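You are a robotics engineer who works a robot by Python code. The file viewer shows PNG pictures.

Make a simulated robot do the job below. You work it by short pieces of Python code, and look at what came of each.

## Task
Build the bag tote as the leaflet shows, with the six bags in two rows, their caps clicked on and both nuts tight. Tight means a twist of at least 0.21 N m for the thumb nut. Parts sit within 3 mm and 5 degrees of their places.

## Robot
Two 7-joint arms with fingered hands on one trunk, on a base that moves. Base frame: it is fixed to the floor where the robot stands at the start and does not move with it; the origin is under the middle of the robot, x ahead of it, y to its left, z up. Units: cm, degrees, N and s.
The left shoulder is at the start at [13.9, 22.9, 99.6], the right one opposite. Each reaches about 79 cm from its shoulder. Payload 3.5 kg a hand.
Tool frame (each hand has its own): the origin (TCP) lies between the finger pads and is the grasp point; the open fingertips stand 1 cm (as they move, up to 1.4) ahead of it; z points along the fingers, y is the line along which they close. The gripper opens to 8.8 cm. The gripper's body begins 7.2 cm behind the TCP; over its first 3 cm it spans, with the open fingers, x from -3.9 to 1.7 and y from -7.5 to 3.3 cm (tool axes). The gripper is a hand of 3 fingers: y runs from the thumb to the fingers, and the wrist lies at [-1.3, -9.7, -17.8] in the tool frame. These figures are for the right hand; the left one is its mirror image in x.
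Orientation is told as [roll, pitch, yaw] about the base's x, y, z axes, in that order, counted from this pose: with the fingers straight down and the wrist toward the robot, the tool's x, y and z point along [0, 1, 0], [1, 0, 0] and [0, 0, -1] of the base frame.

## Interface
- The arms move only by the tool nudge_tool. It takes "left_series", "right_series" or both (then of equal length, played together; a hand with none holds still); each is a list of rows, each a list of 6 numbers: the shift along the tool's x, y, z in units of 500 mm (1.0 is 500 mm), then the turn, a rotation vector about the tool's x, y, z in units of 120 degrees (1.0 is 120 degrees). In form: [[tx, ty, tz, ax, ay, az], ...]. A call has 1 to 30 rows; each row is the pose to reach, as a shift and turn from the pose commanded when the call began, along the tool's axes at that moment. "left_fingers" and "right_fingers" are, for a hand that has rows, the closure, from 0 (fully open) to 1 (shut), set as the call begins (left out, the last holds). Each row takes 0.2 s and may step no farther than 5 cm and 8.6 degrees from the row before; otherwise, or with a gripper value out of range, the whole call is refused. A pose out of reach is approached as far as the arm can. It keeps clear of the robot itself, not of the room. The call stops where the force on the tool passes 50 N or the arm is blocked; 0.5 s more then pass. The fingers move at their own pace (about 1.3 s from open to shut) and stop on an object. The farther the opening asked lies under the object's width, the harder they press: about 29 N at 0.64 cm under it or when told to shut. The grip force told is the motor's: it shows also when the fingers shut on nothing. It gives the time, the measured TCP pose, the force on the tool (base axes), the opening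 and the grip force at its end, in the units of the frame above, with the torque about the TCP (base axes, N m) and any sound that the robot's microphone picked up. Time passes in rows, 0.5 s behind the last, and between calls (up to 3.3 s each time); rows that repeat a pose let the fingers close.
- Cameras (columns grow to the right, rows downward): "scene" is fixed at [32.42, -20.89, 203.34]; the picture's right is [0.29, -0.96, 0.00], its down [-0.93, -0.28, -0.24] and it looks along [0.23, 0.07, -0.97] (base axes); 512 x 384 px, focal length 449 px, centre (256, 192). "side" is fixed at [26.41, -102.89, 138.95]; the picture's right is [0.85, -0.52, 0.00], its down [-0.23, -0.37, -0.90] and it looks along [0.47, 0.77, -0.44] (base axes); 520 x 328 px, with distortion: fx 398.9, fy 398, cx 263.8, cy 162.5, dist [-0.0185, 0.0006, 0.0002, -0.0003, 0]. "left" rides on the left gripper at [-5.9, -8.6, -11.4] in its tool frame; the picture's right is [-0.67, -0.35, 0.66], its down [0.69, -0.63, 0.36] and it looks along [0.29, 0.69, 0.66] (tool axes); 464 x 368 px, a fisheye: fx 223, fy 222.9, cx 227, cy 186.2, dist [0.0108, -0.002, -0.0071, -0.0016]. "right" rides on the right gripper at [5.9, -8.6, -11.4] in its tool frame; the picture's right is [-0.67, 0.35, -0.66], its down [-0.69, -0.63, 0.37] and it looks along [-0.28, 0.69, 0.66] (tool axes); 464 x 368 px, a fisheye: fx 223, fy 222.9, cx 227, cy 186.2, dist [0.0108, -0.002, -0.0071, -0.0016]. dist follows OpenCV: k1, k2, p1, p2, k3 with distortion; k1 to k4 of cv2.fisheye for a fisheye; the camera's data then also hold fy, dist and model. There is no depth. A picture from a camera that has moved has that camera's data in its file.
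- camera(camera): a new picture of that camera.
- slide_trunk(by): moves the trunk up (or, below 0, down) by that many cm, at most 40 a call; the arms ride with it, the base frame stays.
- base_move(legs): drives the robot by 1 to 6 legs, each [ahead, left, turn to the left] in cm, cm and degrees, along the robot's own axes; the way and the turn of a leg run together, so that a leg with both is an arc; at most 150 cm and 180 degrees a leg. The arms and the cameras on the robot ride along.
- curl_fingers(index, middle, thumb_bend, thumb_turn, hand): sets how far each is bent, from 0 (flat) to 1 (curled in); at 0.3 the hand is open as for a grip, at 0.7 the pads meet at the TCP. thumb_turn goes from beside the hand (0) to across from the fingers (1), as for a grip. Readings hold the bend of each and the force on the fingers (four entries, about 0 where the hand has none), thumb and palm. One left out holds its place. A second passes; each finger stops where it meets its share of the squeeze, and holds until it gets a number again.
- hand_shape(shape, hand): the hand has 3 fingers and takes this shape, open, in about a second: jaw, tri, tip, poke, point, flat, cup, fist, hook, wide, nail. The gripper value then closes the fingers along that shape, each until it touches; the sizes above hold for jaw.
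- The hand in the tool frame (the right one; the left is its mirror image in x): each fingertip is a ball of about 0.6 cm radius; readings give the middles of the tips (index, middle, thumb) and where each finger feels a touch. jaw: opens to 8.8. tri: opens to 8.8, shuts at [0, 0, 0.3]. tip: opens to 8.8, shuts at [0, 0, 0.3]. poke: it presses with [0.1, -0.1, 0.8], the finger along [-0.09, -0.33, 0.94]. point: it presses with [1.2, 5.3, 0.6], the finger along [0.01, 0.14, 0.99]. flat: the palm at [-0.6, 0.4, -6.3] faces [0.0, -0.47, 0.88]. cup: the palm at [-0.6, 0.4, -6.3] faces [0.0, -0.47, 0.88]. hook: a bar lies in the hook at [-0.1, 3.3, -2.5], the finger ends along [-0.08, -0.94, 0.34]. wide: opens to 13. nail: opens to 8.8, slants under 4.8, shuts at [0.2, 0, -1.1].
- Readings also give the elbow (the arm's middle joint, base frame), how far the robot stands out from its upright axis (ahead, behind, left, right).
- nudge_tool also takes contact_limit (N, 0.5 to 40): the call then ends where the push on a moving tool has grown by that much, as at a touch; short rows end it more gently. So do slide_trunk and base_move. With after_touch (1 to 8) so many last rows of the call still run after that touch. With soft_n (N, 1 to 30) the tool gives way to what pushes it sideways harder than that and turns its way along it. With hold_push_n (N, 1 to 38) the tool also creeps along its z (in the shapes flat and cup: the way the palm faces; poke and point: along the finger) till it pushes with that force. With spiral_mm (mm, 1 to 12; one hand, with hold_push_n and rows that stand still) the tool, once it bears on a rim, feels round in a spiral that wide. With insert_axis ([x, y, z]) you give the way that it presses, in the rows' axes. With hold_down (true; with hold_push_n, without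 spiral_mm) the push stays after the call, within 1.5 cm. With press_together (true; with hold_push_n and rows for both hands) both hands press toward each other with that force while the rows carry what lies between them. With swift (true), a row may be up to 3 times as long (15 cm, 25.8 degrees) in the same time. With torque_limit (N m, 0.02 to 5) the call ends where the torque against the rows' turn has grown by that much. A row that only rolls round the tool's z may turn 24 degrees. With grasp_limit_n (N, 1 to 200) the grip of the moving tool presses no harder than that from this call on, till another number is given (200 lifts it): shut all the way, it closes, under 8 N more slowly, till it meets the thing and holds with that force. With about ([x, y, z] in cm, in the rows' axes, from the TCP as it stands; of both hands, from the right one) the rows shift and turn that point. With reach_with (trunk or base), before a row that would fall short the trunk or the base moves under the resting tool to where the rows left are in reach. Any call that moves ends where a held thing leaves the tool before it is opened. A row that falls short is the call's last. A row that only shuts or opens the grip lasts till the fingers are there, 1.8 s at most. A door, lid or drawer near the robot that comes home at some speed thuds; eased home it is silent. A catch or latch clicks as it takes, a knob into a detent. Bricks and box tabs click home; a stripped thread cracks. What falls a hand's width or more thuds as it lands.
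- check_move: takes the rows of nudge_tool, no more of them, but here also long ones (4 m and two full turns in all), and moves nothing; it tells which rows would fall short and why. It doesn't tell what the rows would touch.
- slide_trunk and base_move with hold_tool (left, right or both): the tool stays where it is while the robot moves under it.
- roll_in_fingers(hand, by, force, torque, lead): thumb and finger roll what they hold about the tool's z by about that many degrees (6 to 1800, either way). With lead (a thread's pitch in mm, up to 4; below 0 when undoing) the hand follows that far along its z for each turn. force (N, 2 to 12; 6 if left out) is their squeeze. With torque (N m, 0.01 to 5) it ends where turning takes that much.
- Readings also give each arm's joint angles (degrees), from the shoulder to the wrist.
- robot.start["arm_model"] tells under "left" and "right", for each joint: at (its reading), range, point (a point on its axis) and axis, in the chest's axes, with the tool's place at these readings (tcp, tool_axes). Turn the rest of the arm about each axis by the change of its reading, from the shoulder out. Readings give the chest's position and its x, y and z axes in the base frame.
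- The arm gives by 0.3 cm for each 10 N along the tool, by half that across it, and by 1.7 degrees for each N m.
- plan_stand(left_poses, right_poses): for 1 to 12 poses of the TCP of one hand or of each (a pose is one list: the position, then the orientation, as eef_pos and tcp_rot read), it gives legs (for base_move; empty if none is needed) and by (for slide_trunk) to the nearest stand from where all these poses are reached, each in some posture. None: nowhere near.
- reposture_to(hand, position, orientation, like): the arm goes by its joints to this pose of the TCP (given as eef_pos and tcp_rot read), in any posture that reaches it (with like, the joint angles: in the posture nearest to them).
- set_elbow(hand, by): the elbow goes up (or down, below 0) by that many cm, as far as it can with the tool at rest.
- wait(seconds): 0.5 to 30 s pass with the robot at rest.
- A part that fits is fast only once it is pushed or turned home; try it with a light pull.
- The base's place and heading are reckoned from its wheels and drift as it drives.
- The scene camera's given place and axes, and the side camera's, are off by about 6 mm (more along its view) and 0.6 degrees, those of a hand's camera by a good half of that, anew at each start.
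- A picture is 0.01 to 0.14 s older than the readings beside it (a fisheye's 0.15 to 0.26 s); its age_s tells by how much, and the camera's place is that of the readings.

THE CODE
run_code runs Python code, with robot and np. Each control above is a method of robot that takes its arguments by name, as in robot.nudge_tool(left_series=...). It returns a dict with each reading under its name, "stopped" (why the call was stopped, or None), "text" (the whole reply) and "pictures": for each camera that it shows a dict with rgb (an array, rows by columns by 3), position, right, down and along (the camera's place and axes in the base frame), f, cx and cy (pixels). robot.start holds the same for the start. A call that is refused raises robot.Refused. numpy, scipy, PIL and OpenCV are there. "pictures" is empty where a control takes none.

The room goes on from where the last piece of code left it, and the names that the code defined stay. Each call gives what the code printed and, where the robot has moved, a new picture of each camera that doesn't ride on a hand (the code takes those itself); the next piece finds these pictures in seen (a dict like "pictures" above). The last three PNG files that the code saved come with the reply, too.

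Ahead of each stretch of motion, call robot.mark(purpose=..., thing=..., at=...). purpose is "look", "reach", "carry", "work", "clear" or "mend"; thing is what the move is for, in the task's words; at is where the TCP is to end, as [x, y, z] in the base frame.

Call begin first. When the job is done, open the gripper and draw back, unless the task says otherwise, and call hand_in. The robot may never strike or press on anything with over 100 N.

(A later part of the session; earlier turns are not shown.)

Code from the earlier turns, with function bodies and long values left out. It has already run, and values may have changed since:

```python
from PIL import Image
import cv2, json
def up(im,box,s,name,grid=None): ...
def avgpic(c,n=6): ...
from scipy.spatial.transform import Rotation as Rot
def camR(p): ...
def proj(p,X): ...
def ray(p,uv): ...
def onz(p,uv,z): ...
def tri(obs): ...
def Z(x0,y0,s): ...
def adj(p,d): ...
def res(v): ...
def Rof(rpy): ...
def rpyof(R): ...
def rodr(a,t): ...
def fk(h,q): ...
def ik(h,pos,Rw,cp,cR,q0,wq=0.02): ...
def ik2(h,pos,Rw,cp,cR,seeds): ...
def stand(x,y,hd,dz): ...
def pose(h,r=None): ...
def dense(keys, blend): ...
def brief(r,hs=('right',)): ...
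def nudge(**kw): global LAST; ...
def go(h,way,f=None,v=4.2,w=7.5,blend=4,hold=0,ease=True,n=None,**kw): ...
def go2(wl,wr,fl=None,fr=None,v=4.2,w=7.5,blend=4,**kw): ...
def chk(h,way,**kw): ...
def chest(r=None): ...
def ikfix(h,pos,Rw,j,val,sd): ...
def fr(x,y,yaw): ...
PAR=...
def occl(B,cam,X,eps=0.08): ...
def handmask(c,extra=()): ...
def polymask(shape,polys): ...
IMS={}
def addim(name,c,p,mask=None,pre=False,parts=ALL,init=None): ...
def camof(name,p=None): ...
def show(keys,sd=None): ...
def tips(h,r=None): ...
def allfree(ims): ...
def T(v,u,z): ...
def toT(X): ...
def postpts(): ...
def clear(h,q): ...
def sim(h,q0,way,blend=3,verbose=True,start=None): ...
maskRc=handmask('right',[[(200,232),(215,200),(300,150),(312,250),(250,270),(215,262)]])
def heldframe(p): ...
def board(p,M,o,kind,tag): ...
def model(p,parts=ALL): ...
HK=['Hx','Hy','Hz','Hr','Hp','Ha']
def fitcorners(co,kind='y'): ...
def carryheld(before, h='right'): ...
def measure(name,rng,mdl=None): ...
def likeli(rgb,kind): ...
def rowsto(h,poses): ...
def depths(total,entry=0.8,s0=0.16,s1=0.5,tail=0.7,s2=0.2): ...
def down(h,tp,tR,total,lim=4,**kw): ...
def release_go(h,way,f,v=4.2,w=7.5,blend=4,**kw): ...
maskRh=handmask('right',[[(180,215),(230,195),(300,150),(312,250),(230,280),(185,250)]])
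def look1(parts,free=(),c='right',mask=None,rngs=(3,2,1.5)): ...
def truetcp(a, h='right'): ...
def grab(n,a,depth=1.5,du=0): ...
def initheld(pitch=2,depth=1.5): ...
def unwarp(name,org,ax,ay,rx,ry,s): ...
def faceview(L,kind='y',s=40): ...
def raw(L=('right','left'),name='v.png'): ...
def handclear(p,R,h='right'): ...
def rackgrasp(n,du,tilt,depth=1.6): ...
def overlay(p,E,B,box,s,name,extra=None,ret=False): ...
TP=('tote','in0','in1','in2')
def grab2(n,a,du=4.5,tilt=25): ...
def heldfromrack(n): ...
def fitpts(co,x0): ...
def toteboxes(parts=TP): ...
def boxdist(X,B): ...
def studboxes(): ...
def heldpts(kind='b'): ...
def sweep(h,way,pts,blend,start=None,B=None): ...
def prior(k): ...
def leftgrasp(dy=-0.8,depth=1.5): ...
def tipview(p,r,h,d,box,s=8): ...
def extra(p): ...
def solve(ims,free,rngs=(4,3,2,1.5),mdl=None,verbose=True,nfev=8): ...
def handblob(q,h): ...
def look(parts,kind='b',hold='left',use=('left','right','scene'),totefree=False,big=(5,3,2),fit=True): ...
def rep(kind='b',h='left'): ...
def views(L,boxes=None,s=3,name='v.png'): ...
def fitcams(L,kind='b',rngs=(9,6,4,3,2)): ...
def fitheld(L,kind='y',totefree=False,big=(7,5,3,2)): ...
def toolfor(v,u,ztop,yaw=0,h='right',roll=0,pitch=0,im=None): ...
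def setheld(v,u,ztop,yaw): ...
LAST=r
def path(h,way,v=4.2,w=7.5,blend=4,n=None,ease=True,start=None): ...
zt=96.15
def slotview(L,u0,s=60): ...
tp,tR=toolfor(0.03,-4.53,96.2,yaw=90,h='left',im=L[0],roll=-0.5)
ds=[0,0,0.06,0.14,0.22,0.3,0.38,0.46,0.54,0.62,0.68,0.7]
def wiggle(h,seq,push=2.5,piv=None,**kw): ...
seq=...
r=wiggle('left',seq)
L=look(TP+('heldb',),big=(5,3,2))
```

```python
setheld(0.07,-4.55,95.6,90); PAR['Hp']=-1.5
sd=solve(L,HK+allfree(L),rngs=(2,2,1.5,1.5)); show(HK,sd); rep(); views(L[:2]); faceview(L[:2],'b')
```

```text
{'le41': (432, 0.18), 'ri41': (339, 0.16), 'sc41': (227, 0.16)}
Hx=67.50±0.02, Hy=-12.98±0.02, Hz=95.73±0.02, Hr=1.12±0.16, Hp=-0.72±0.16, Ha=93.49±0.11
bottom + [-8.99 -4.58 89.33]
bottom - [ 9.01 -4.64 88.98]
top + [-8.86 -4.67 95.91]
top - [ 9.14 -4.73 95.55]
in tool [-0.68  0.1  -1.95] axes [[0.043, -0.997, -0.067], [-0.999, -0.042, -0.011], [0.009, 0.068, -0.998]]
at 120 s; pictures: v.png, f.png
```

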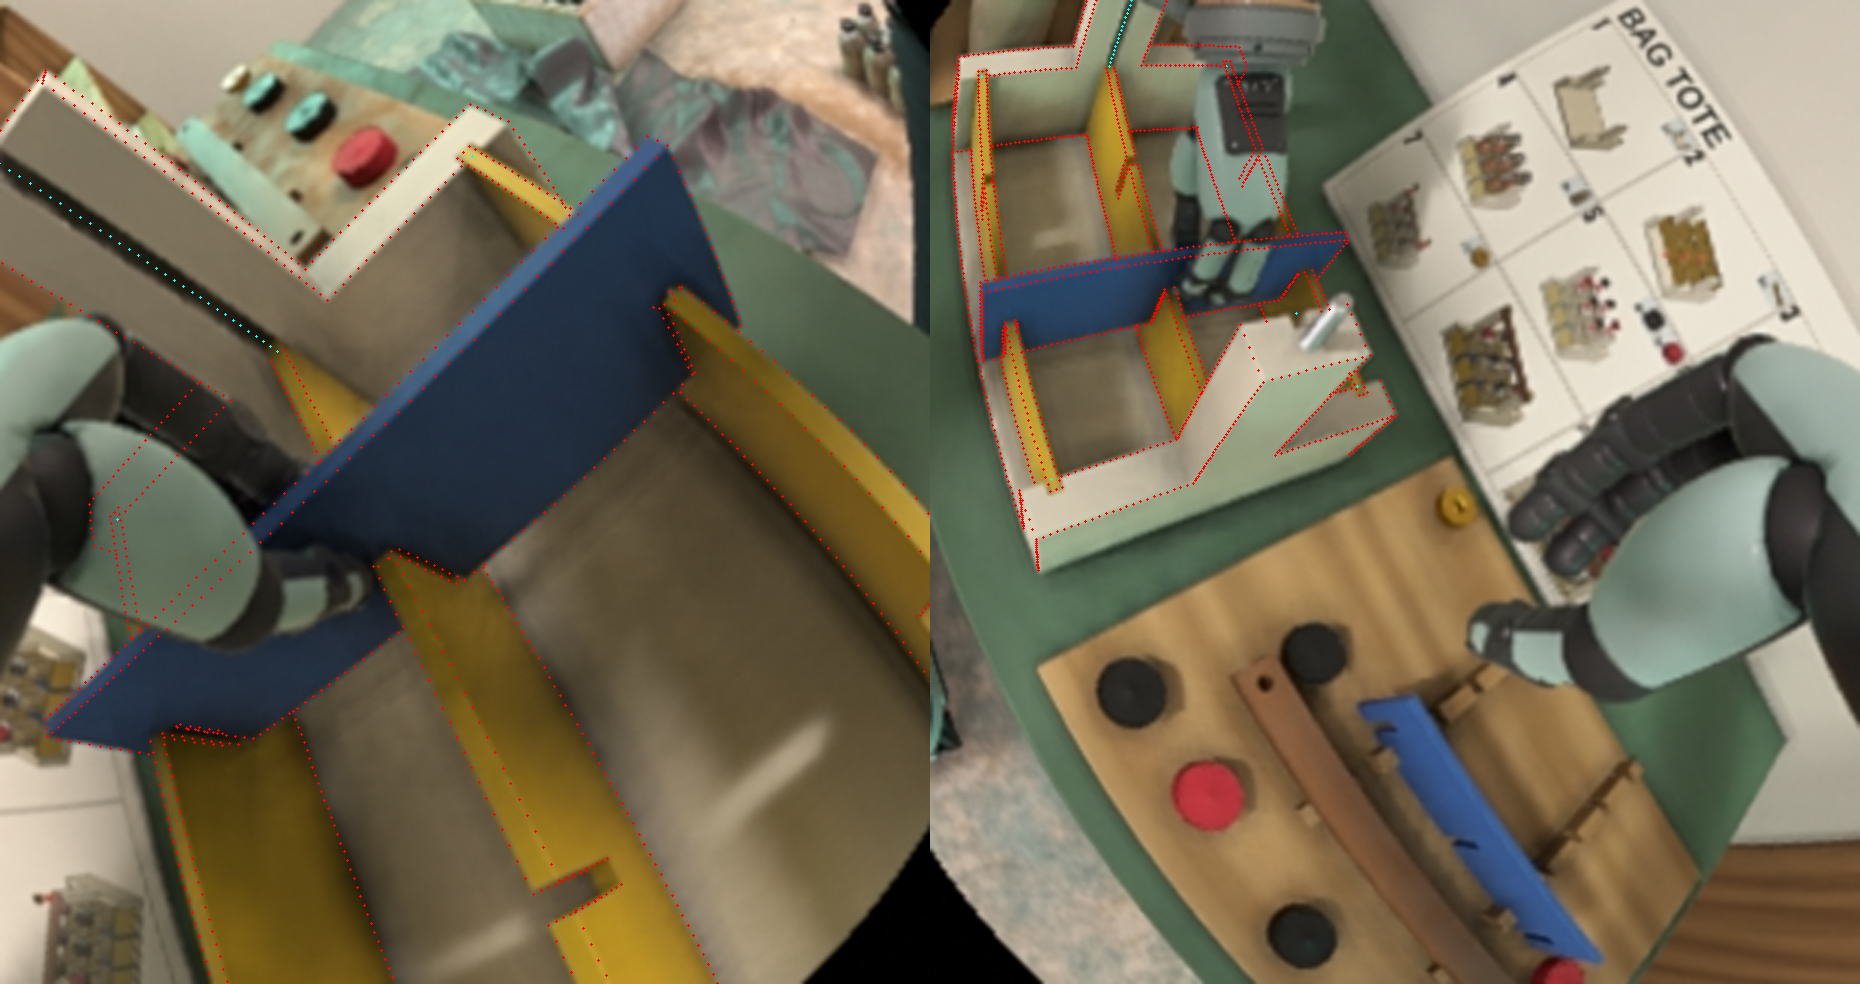

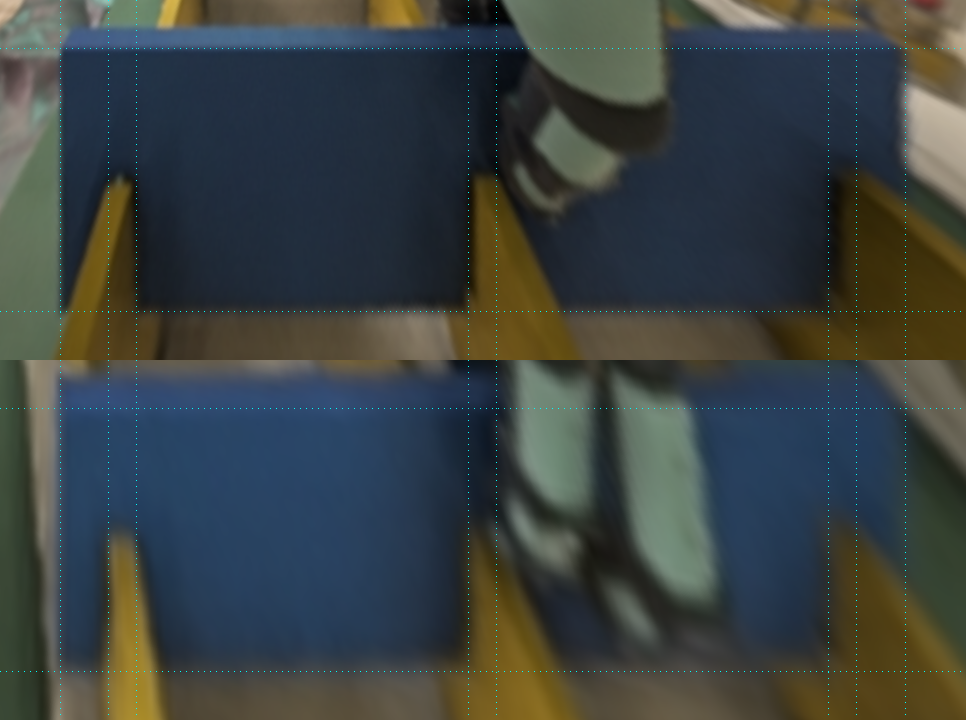

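```python
def wiggle(h,seq,push=2.5,**kw):
    p,R=pose(h); M,o=fr(0,0,PAR['tyaw']); ps=[]
    for dv,du,da,dr in seq:
        D=Rot.from_euler('z',da,degrees=True).as_matrix()@Rot.from_rotvec(np.radians(dr)*M[:,1]).as_matrix(); ps.append((p+M@[dv,du,0],D@R))
    return nudge(**{h+'_series':rowsto(h,ps)},hold_push_n=push,**kw)
seq=[(0,.03,-.3,-.3),(0,.06,-.7,-.6),(0,.09,-1.1,-1.0),(0,.11,-1.5,-1.4),(0,.12,-1.8,-1.8),(0,.1,-1.4,-2.0),(0,.07,-.9,-2.0),(0,.05,-.6,-2.0),(0,.05,-.6,-2.0)]
r=wiggle('left',seq,push=2.0); print(r['left_fingertips'],r.get('left_touch'))
L=look(TP+('heldb',),fit=False); fitcams(L); PAR['Hr']=0.3; PAR['Hz']-=0.05
sd=solve(L,HK+allfree(L),rngs=(2.5,2,1.5,1.5)); show(HK,sd); rep(); slotview(L,-4.5,90); faceview(L[:2],'b')
```

```text
t=121.9 stopped=None
 left: pos [68.17, -12.81, 93.93] rot [1.3, -3.2, -84.7] F [-0.8, 0.2, 1.5] T [-0.02, 0.02, -0.04] w 0.13 grip 11.6 ff [9.9, 4.9, 0.1, 0.0, 12.4, 0.0] q [107.1, 49.9, -88.8, 93.7, 132.7, -48.0, -17.7]
  >> left joints allow a turn about the tool's z of: [70.0, -20.0]
[[-0.41, 0.56, 0.3], [0.94, 0.55, 0.3], [0.04, -0.72, 0.27]] [[-0.49, 0.29, 0.54], [0.92, 0.22, 0.32], [-0.02, -0.39, 0.3]]
{'le42': (325, 0.18)}
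le42 [-0.06  0.36 -0.19  0.07  0.3   0.33]
{'ri42': (275, 0.11)}
ri42 [-0.11  0.1  -0.15  0.02  0.13 -0.  ]
{'le42': (443, 0.16), 'ri42': (338, 0.12), 'sc42': (229, 0.14)}
Hx=67.37±0.02, Hy=-12.84±0.02, Hz=95.76±0.02, Hr=-0.88±0.16, Hp=-0.51±0.16, Ha=93.70±0.10
bottom + [-8.88 -4.5  89.05]
bottom - [ 9.12 -4.49 89.32]
top + [-8.98 -4.55 95.63]
top - [ 9.02 -4.55 95.9 ]
in tool [-0.76  0.06 -1.85] axes [[0.029, -0.998, -0.064], [-1.0, -0.029, -0.009], [0.007, 0.064, -0.998]]
at 122 s; pictures: scene, side, s.png, f.png
```

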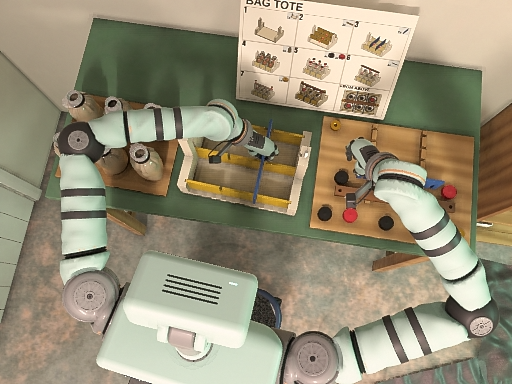

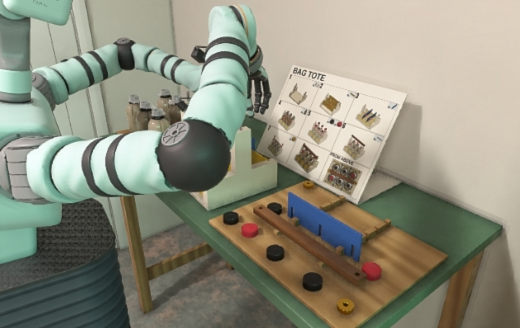

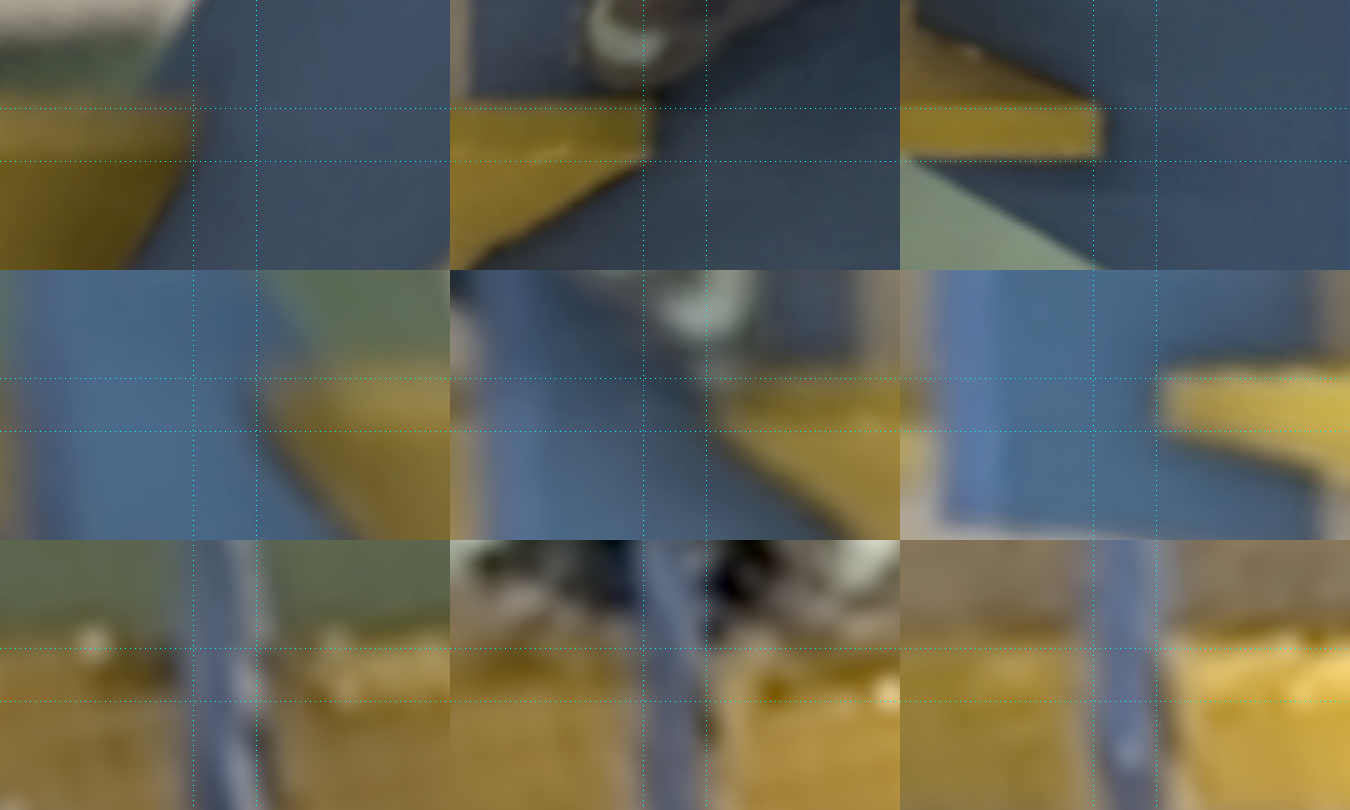

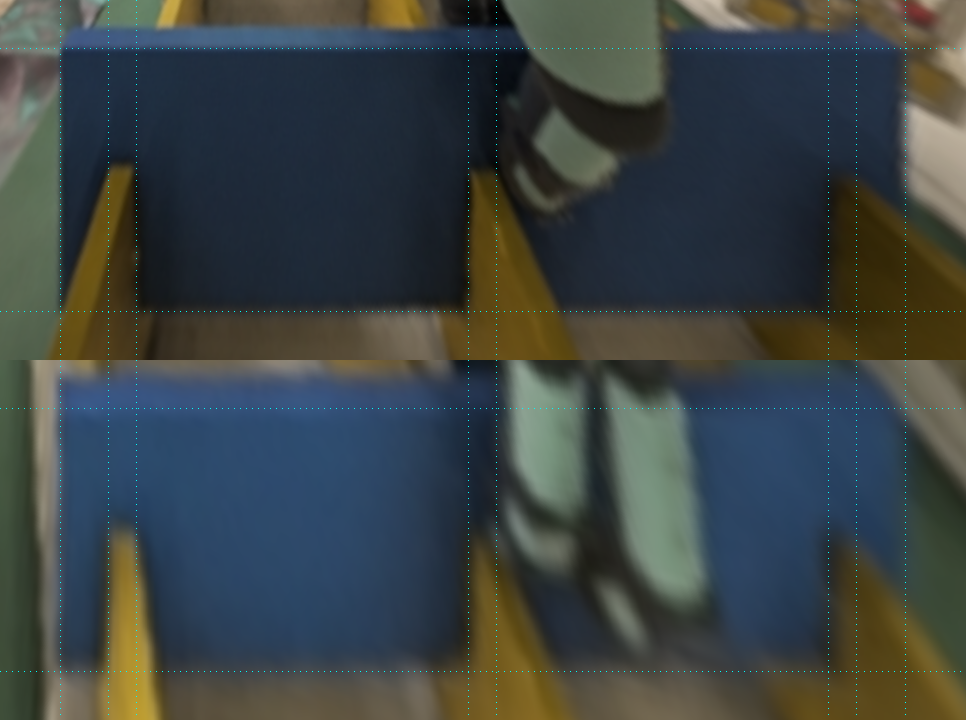

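```python
p,R=pose('left'); M,o=fr(0,0,PAR['tyaw']); R2_=Rot.from_rotvec(np.radians(0.9)*M[:,1]).as_matrix()@R
robot.mark(purpose='work',thing='let the first blue divider slide home',at=list(p))
r=nudge(left_series=rowsto('left',[(p,R2_)]))
p,R=pose('left')
r=nudge(left_series=rowsto('left',[(p+[0,0,0.03],R),(p+[0,0,0.1],R),(p+[0,0,0.15],R)]),left_fingers=0.85)
raw(('left','right'))
```

```text
t=122.4 stopped=None
 left: pos [68.14, -12.81, 93.93] rot [0.9, -3.2, -84.8] F [-0.5, -0.2, 0.9] T [0.0, -0.01, 0.0] w 0.13 grip 11.9 ff [9.3, 4.9, 0.1, 0.1, 12.5, 0.0] q [106.8, 49.8, -88.6, 93.4, 133.4, -48.5, -17.9]
  >> left joints allow a turn about the tool's z of: [70.0, -20.0]
t=123.9 stopped=None
 left: pos [68.14, -12.83, 93.97] rot [0.7, -3.3, -84.8] F [0.6, -0.1, 0.4] T [-0.02, 0.02, -0.02] w 1.3 grip 0.1 ff [0.1, 0.0, 0.0, 0.0, 0.1, 0.0] q [106.9, 49.8, -88.6, 93.4, 133.4, -48.5, -17.8]
  >> left joints allow a turn about the tool's z of: [70.0, -30.0]
at 124 s; pictures: scene, side, v.png
```

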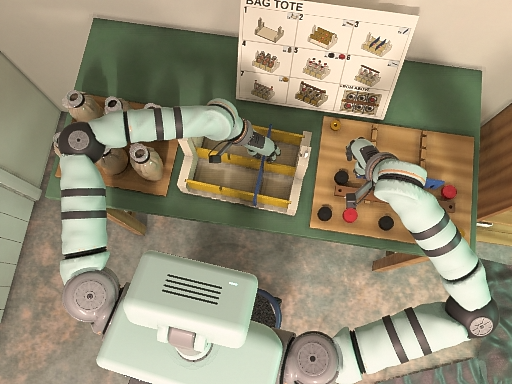

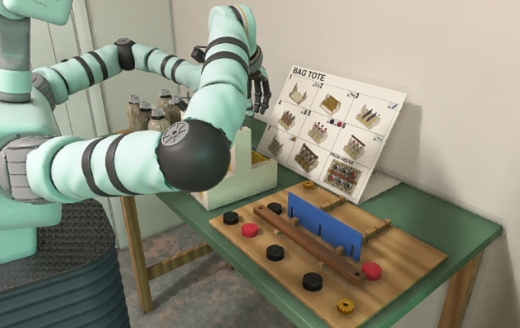

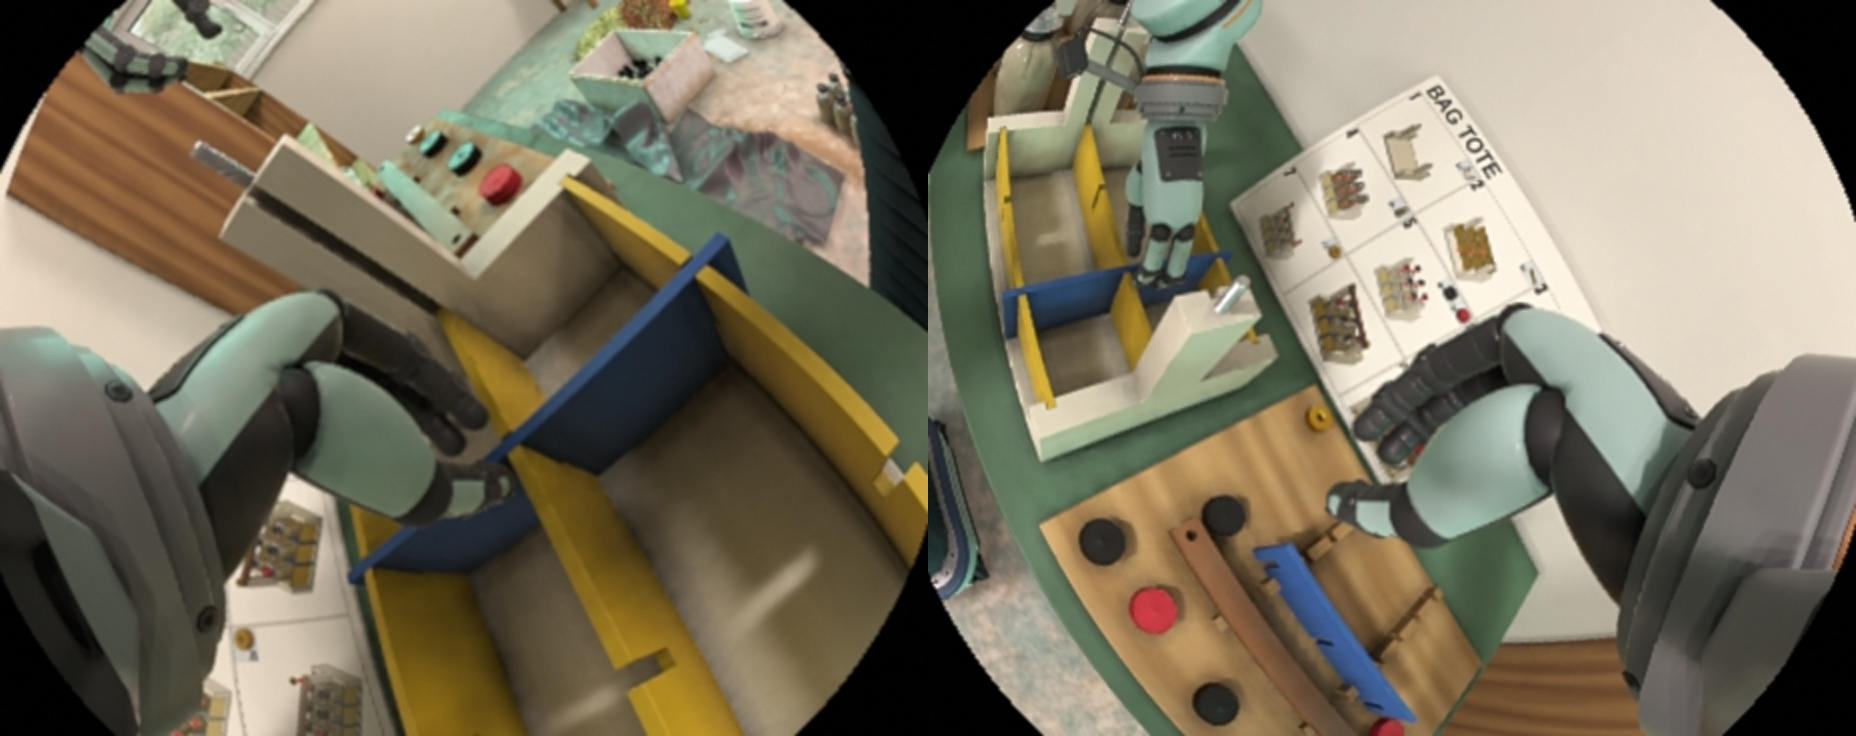

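```python
import inspect
ps={c:avgpic(c,2) for c in ('scene','side','left','right')}
Image.fromarray(np.hstack([cv2.resize(ps['scene']['rgb'],None,fx=2,fy=2,interpolation=cv2.INTER_CUBIC)])).save('a.png')
Image.fromarray(np.hstack([cv2.resize(ps['side']['rgb'],None,fx=2,fy=2,interpolation=cv2.INTER_CUBIC)])).save('b.png')
raw()
tg,gR=rackgrasp('b1',0,0,1.5)
print(tg,rpyof(gR))
q=sim('right',LAST['right_joint angles'],[(tg+[-1,2,12],gR),(tg+[0,0,3.5],gR),(tg,gR)])
q2=sim('right',q,[(tg+[0,0,20],gR),(T(0,-12,116),[0,0,60]),(T(0,4.5,112),[0,0,93.7]),(T(0,4.5,94.5),[0,0,93.7])],start=(tg,gR))
print(LAST['right_elbow'])
```

```text
[ 73.6  -48.31  91.12] [0.   0.   6.96]
[ 65.  87. -53. 102.  92. -62.  47.] elbow [ 37.7  -62.91 111.02] min clear [40.  27.4 24.9 24. ] margin 34
[ 87.  25. -49.  81. 116. -90.   0.] elbow [ 54.85 -37.35 104.27] min clear [ 8.4  4.6 11.3 11.8] margin 28
[41.61, -59.4, 117.98]
at 124 s; pictures: a.png, b.png, v.png
```

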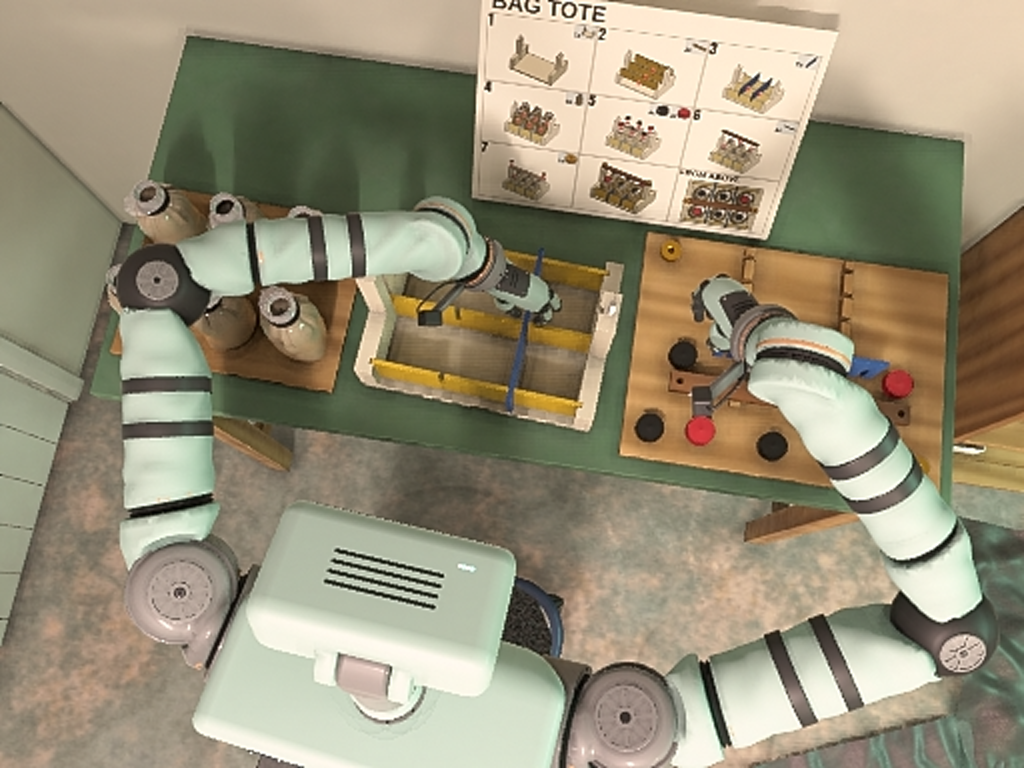

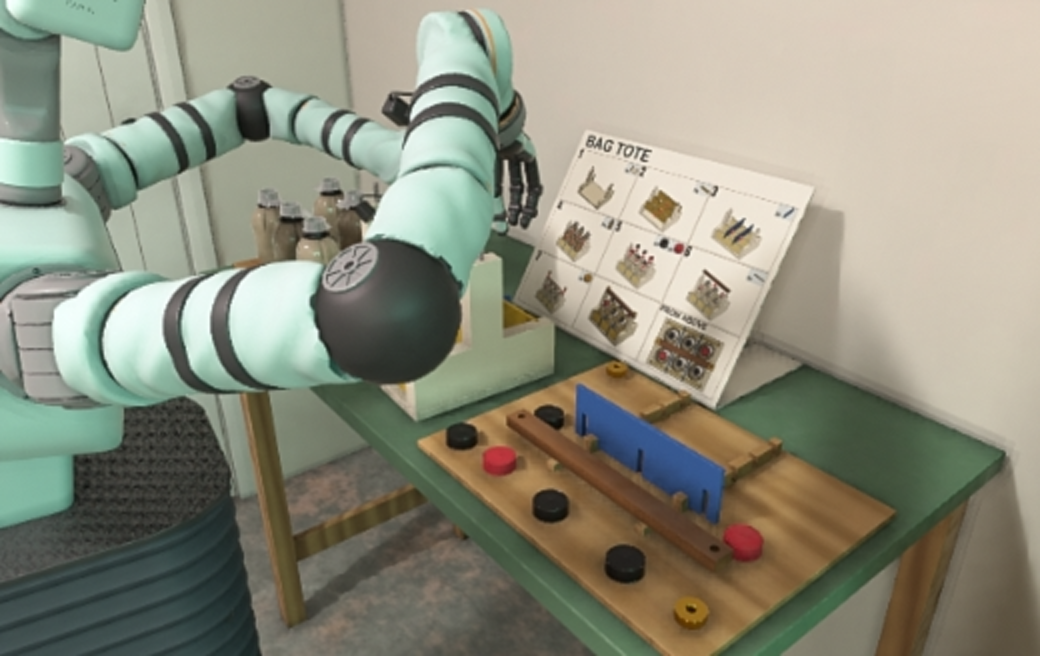

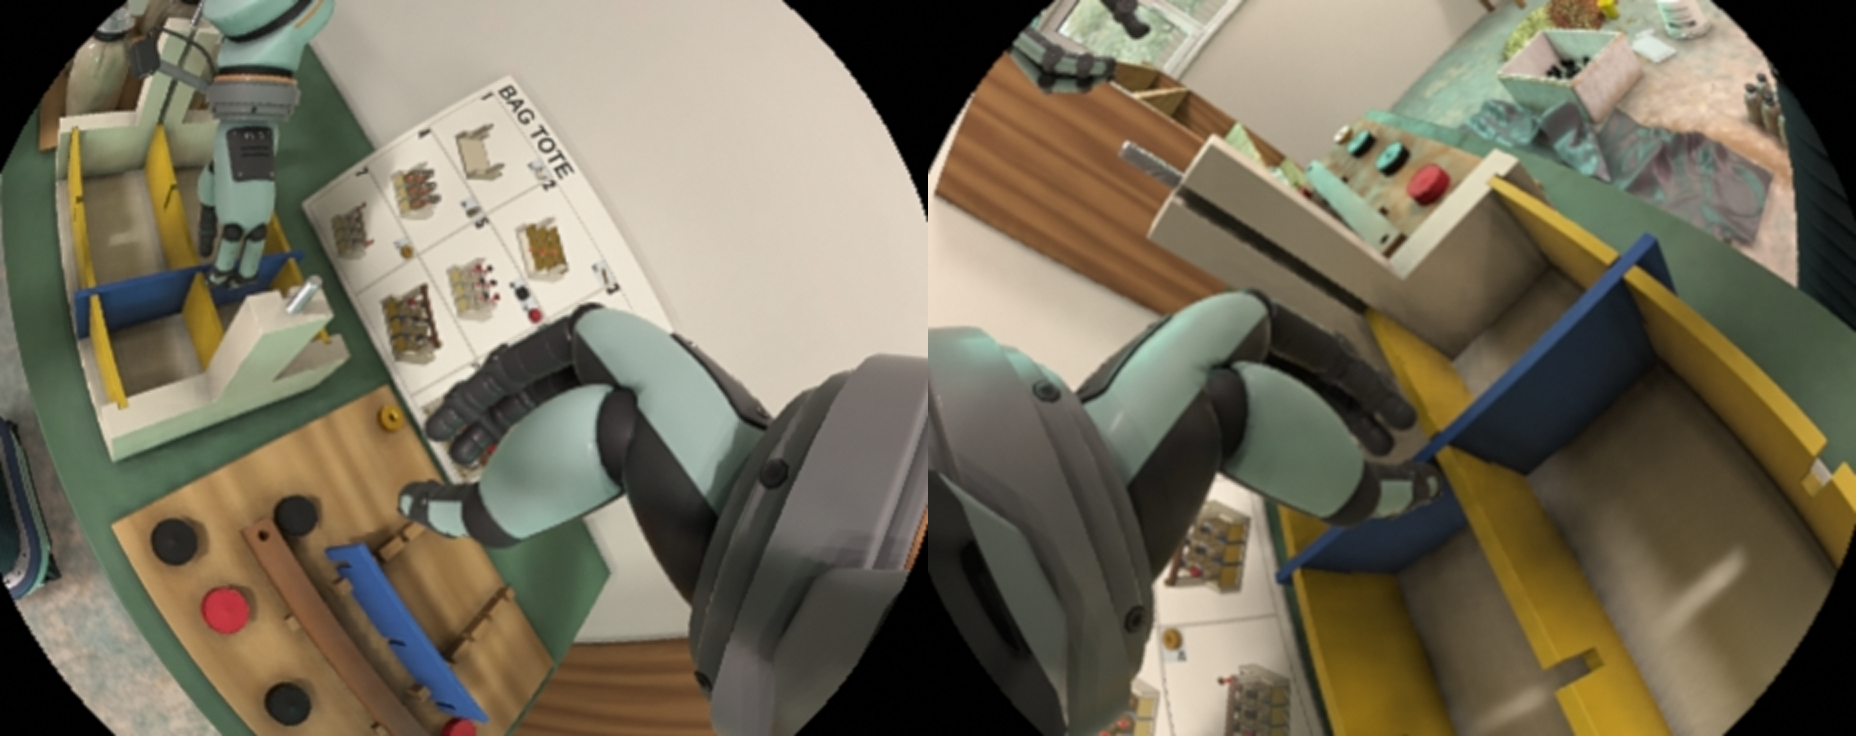

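```python
pl,Rl=pose('left')
wl=[(pl+[0,0,19],Rl),([67,19,113],[0,0,-30])]
sim('left',LAST['left_joint angles'],wl,blend=5)
tg,gR=rackgrasp('b1',0,0,1.5)
wr=[(tg+[0,0,9],gR),(tg+[0,0,3.5],gR)]
robot.mark(purpose='reach',thing='second blue divider',at=list(tg+[0,0,3.5]))
n=max(len(path('left',wl,blend=5)),len(path('right',wr)))
r=nudge(left_series=path('left',wl,blend=5,n=n)+[path('left',wl,blend=5,n=n)[-1]],right_series=path('right',wr,n=n)+[path('right',wr,n=n)[-1]],right_fingers=0.8)
print(r['right_elbow'],r['left_elbow'])
raw()
```

```text
[133.  97. -98. 102. 137. -78.  24.] elbow [ 34.19  37.39 123.29] min clear [15.   8.3 10.8 11.4] margin 9
t=127.4 stopped=None
 left: pos [66.84, 18.88, 113.1] rot [-0.1, 0.1, -29.9] F [0.1, 0.4, -0.7] T [-0.02, 0.03, -0.01] w 1.3 grip 0.1 ff [0.1, 0.0, 0.1, 0.1, 0.0, 0.0] q [123.4, 97.1, -85.9, 102.1, 136.1, -81.1, 26.8]
 right: pos [73.5, -48.35, 94.83] rot [-0.1, 0.1, 6.8] F [0.2, -0.1, 0.2] T [-0.02, -0.02, -0.03] w 1.62 grip 0.1 ff [0.1, 0.0, 0.0, 0.0, 0.1, 0.0] q [68.3, 87.6, -50.3, 101.1, 97.0, -67.7, 47.5]
  >> left joints allow a turn about the tool's z of: [40.0, -130.0] | right joints allow a turn about the tool's z of: [90.0, -100.0]
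[37.59, -62.83, 112.4] [34.33, 37.42, 122.07]
at 127 s; pictures: scene, side, v.png
```

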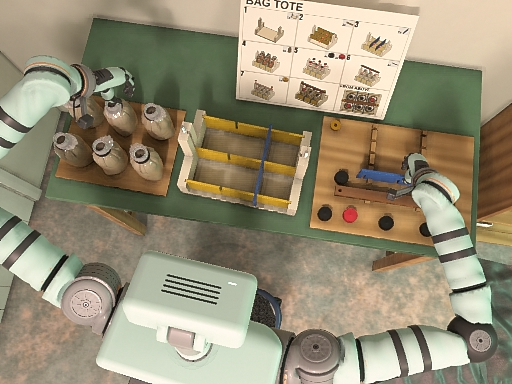

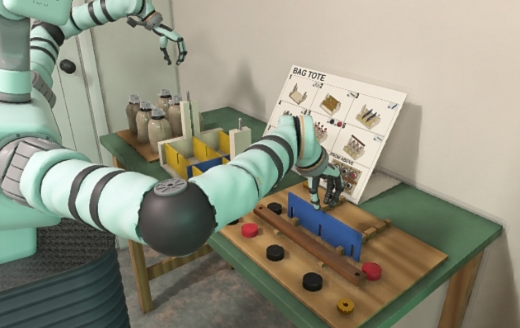

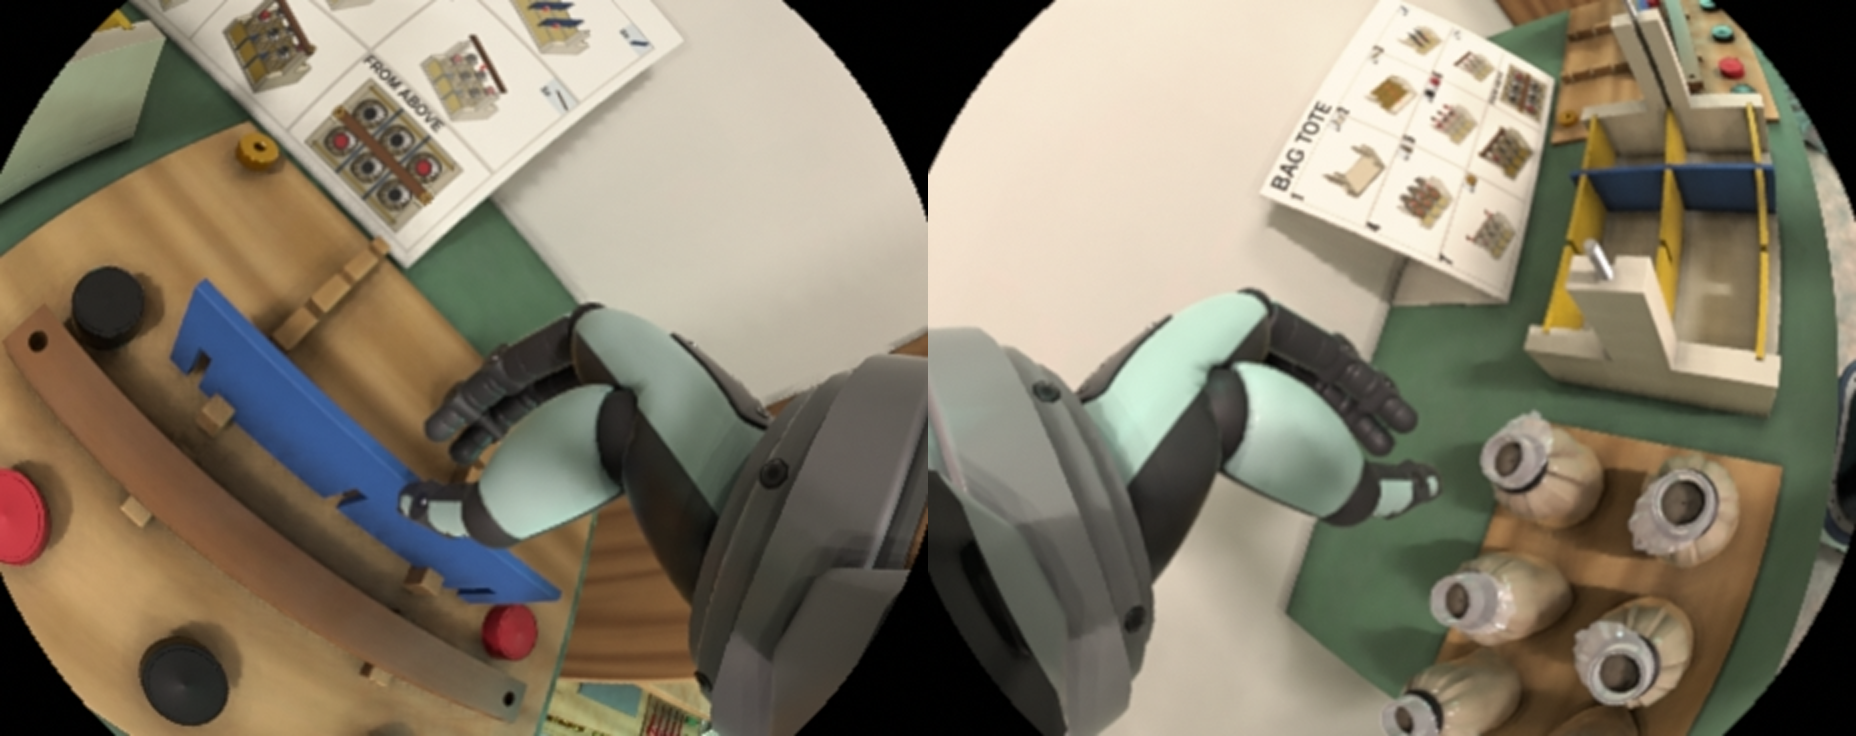

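```python
S127=avgpic('scene',6); D127=avgpic('side',6); L127=avgpic('left',4)
a=look1(('tote','tray','b1','handle','leaf'),free=(),c='right',mask=maskRh)
sd=solve([a],allfree([a])+['b1x','b1y','b1a'],rngs=(3,2,1.5)); show(['b1x','b1y','b1a'],sd)
print(np.array([PAR[f'{a}_{i}'] for i in range(6)]))
print(truetcp(a)[0],rpyof(truetcp(a)[1]))
E,B=model(PAR,IMS[a]['parts']); overlay(camof(a),E,B,(0,0,400,368),3,'v.png')
```

```text
{'r43': (199, 0.16)}
r43 [-0.17  0.02 -0.08  0.02  0.04  0.04]
{'r43': (201, 0.16)}
b1x=73.52±0.02, b1y=-48.29±0.03, b1a=6.95±0.12
[-0.21  0.01 -0.09 -0.01  0.1   0.07]
[ 73.35 -48.22  94.76] [-0.12  0.01  6.71]
at 127 s; pictures: v.png
```

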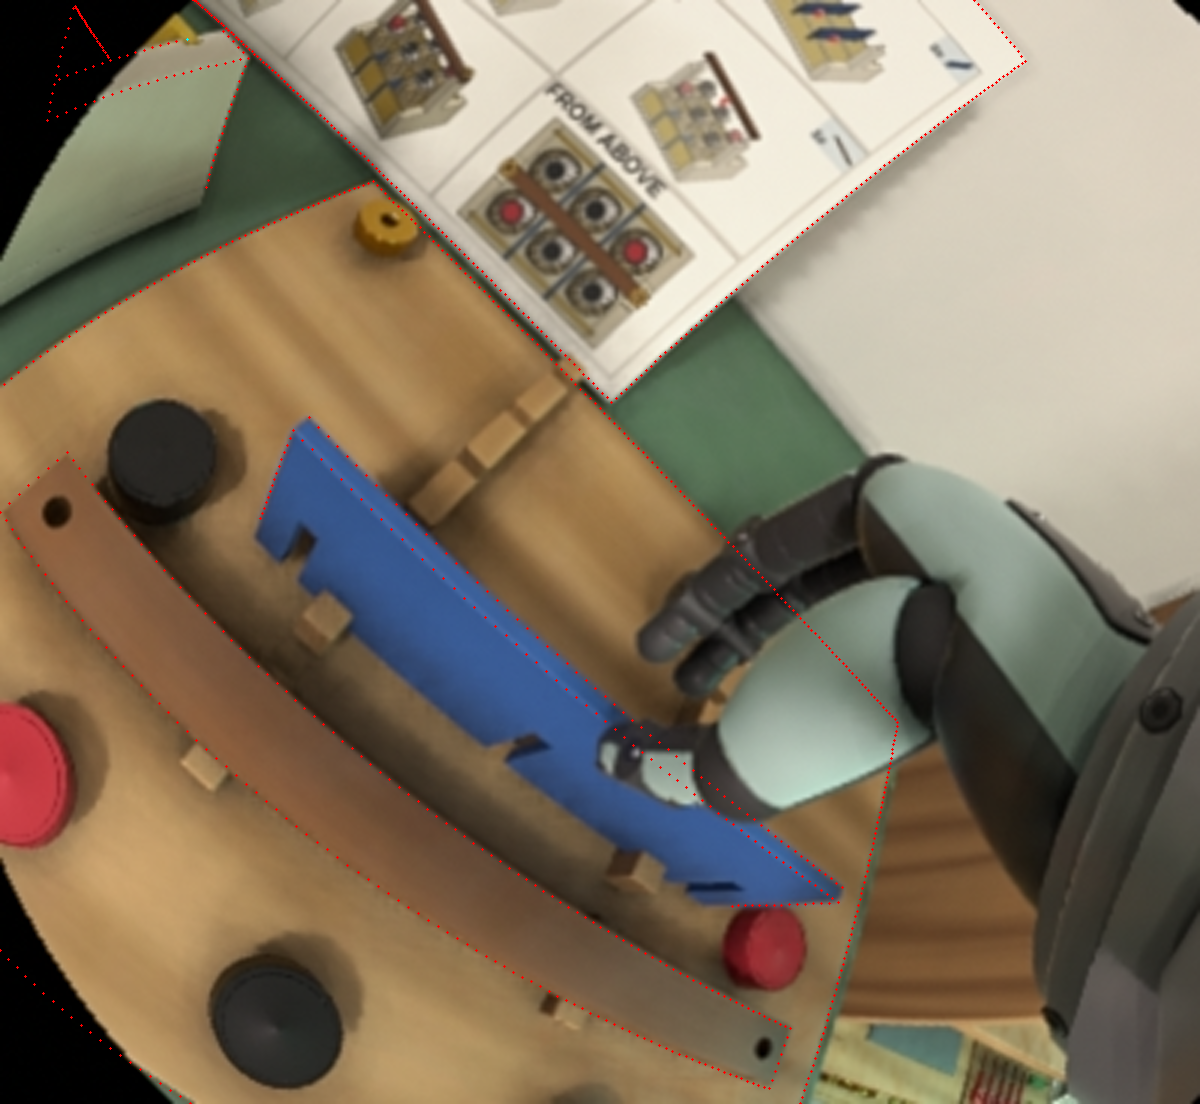

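```python
pt,Rt=truetcp(a); p,R=pose('right'); tg,gR=rackgrasp('b1',0,0,1.4); D=gR@Rt.T; tg2=tg+(p-pt)
robot.mark(purpose='reach',thing='second blue divider',at=list(tg))
r=go('right',[(tg2+[0,0,2.5],D@R),(tg2,D@R)],v=1.2,blend=0.5,contact_limit=5)
if not r['stopped']:
    r=nudge(right_series=[[0]*6],right_fingers=1.0,grasp_limit_n=12); print(r['right_fingertips'],r.get('right_touch'))
a=look1(('tote','tray','b1','handle','leaf'),free=(),c='right',mask=maskRc)
sd=solve([a],allfree([a])+['b1x','b1y','b1a'],rngs=(3,2,1.5)); show(['b1x','b1y','b1a'],sd)
print(truetcp(a)[0],rpyof(truetcp(a)[1]))
E,B=model(PAR,IMS[a]['parts']); overlay(camof(a),E,B,(0,0,400,368),3,'v.png')
```

```text
t=129.9 stopped=None
 right: pos [73.68, -48.32, 91.29] rot [0.0, 0.3, 7.3] F [-0.2, -0.8, -0.2] T [0.0, -0.01, -0.02] w 1.62 grip 0.1 ff [0.1, 0.0, 0.0, 0.0, 0.1, 0.0] q [64.5, 85.7, -51.2, 100.4, 92.4, -63.1, 46.2]
  >> right joints allow a turn about the tool's z of: [90.0, -110.0]
t=131.0 stopped=None
 right: pos [73.68, -48.31, 91.32] rot [0.0, 0.3, 7.3] F [-0.5, -0.4, 0.3] T [0.01, 0.04, 0.0] w 0.0 grip 12.0 ff [8.7, 1.0, 0.0, 0.0, 10.1, 0.1] q [64.6, 85.7, -51.2, 100.4, 92.4, -63.1, 46.3]
  >> right joints allow a turn about the tool's z of: [90.0, -110.0]
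[[0.54, 0.42, 0.35], [-0.86, 0.46, 0.3], [-0.02, -0.99, 0.24]] [[0.54, -0.01, 0.39], [-0.86, 0.0, 0.29], [-0.06, -0.59, 0.28]]
{'r44': (179, 0.2)}
r44 [-0.17 -0.01 -0.13  0.05  0.23  0.25]
{'r44': (183, 0.2)}
b1x=73.58±0.02, b1y=-48.30±0.03, b1a=7.03±0.11
[ 73.59 -48.22  91.35] [0.07 0.1  7.18]
at 131 s; pictures: scene, side, v.png
```

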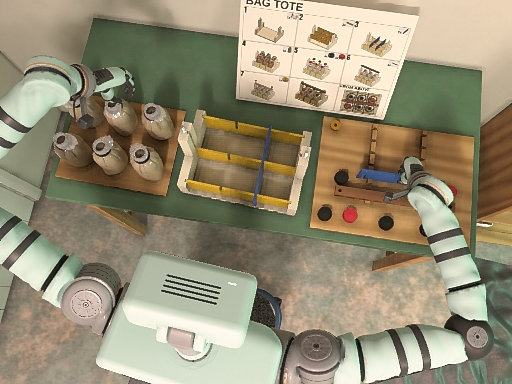

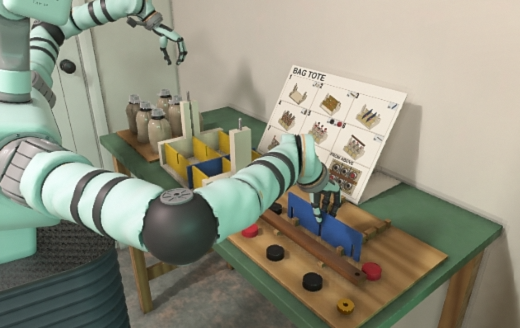

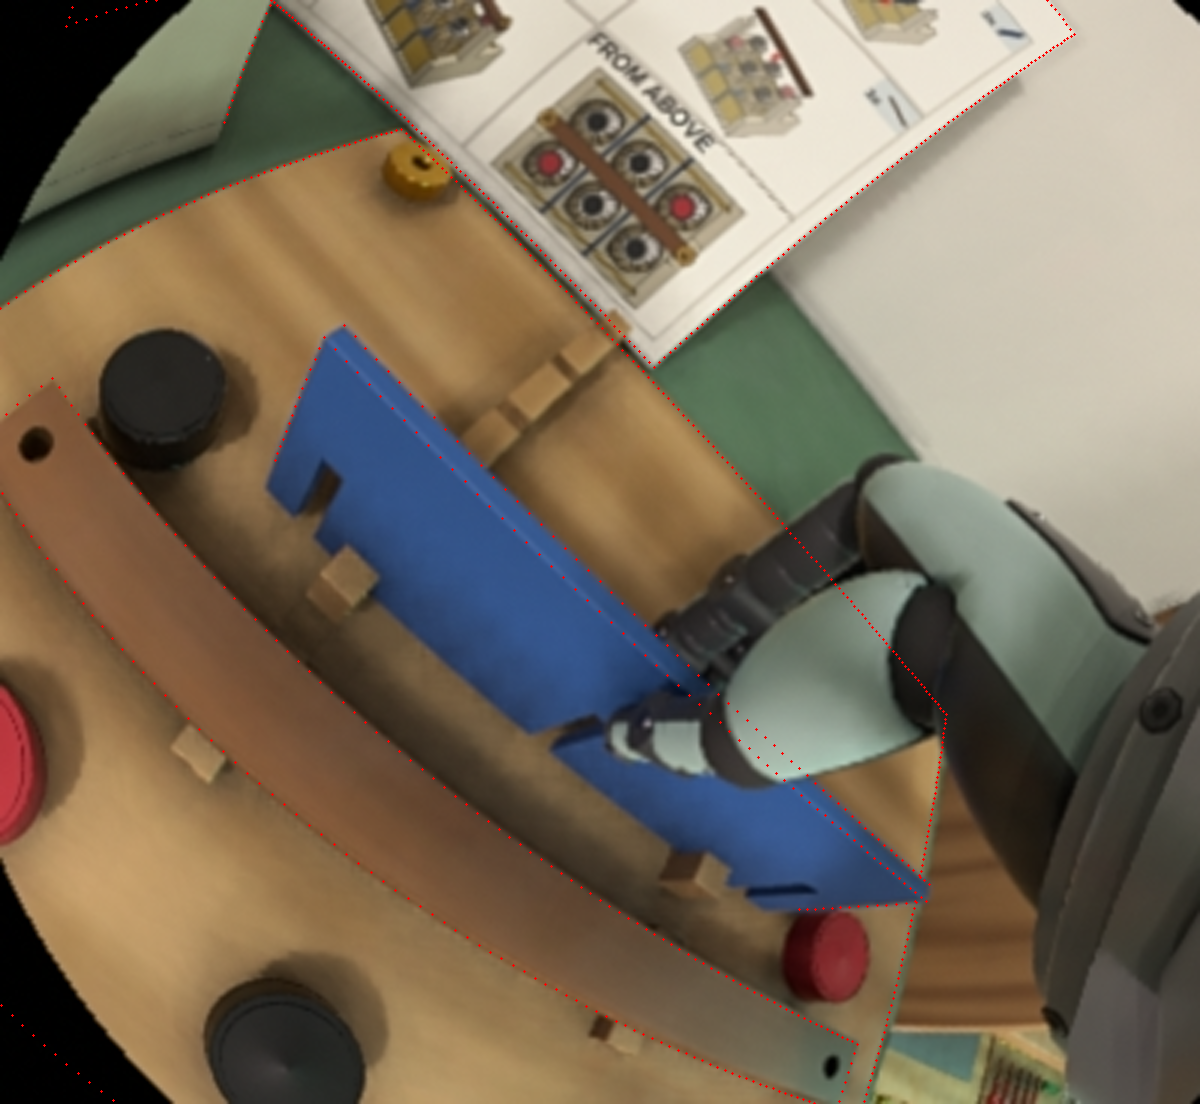

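```python
heldfromrack('b1'); 
pt,Rt=truetcp(a); p,R=pose('right'); M,o=heldframe(PAR)
print('in tool',Rt.T@(o-pt))
hp,hR=toolfor(0.05,4.47,92.71+6.58+1.5,90,im=a)
print(hp,rpyof(hR))
way=[(p+[0,0,9],R),(np.array([70,-36,115.5]),Rof([0,0,35])),(T(0,-9,116),Rof([0,0,80])),(hp+[0,0,12],hR),(hp,hR)]
pts=np.array([o+M@[0,y,z] for y in np.linspace(-10.6,10.6,15) for z in (0,-6.6)])
sweep('right',way,pts,5)
q=sim('right',LAST['right_joint angles'],way,blend=5)
print(len(path('right',way,blend=5)))
chk('right',way,blend=5)
```

```text
in tool [-0.08 -0.02 -1.27]
[66.83 -3.92 99.49] [ 0.    0.3  93.96]
held clearance [14.2 14.2 14.2 14.1 13.9 13.5 12.8 12.1 11.3 10.5  9.6  8.8  8.   7.2  6.6  6.3  6.2  5.9  5.9  6.2  6.2  5.9  5.5  4.9  4.4  4.   3.9  3.9  4.2  4.7  5.5
  6.6  7.7  9.  10.2 11.4 12.6 13.2 11.9 10.6  9.6  9.1  8.9  7.5  6.   4.5  3.   1.5] {'knuckle': 4.0, 'palm': 9.6, 'flange': 9.2, 'wrist': 9.5, 'cam': 9.7}
[ 93.  26. -48.  78. 123. -93.   2.] elbow [ 55.17 -37.01 107.74] min clear [10.3  7.8 14.  13.5] margin 20
23
right check: every row is in reach
right fingertips at the last pose, as now bent (base frame): [[66.4, -3.7, 99.1], [67.8, -3.5, 99.2], [67.0, -5.1, 99.2]]
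at 131 s; pictures: scene, side
```

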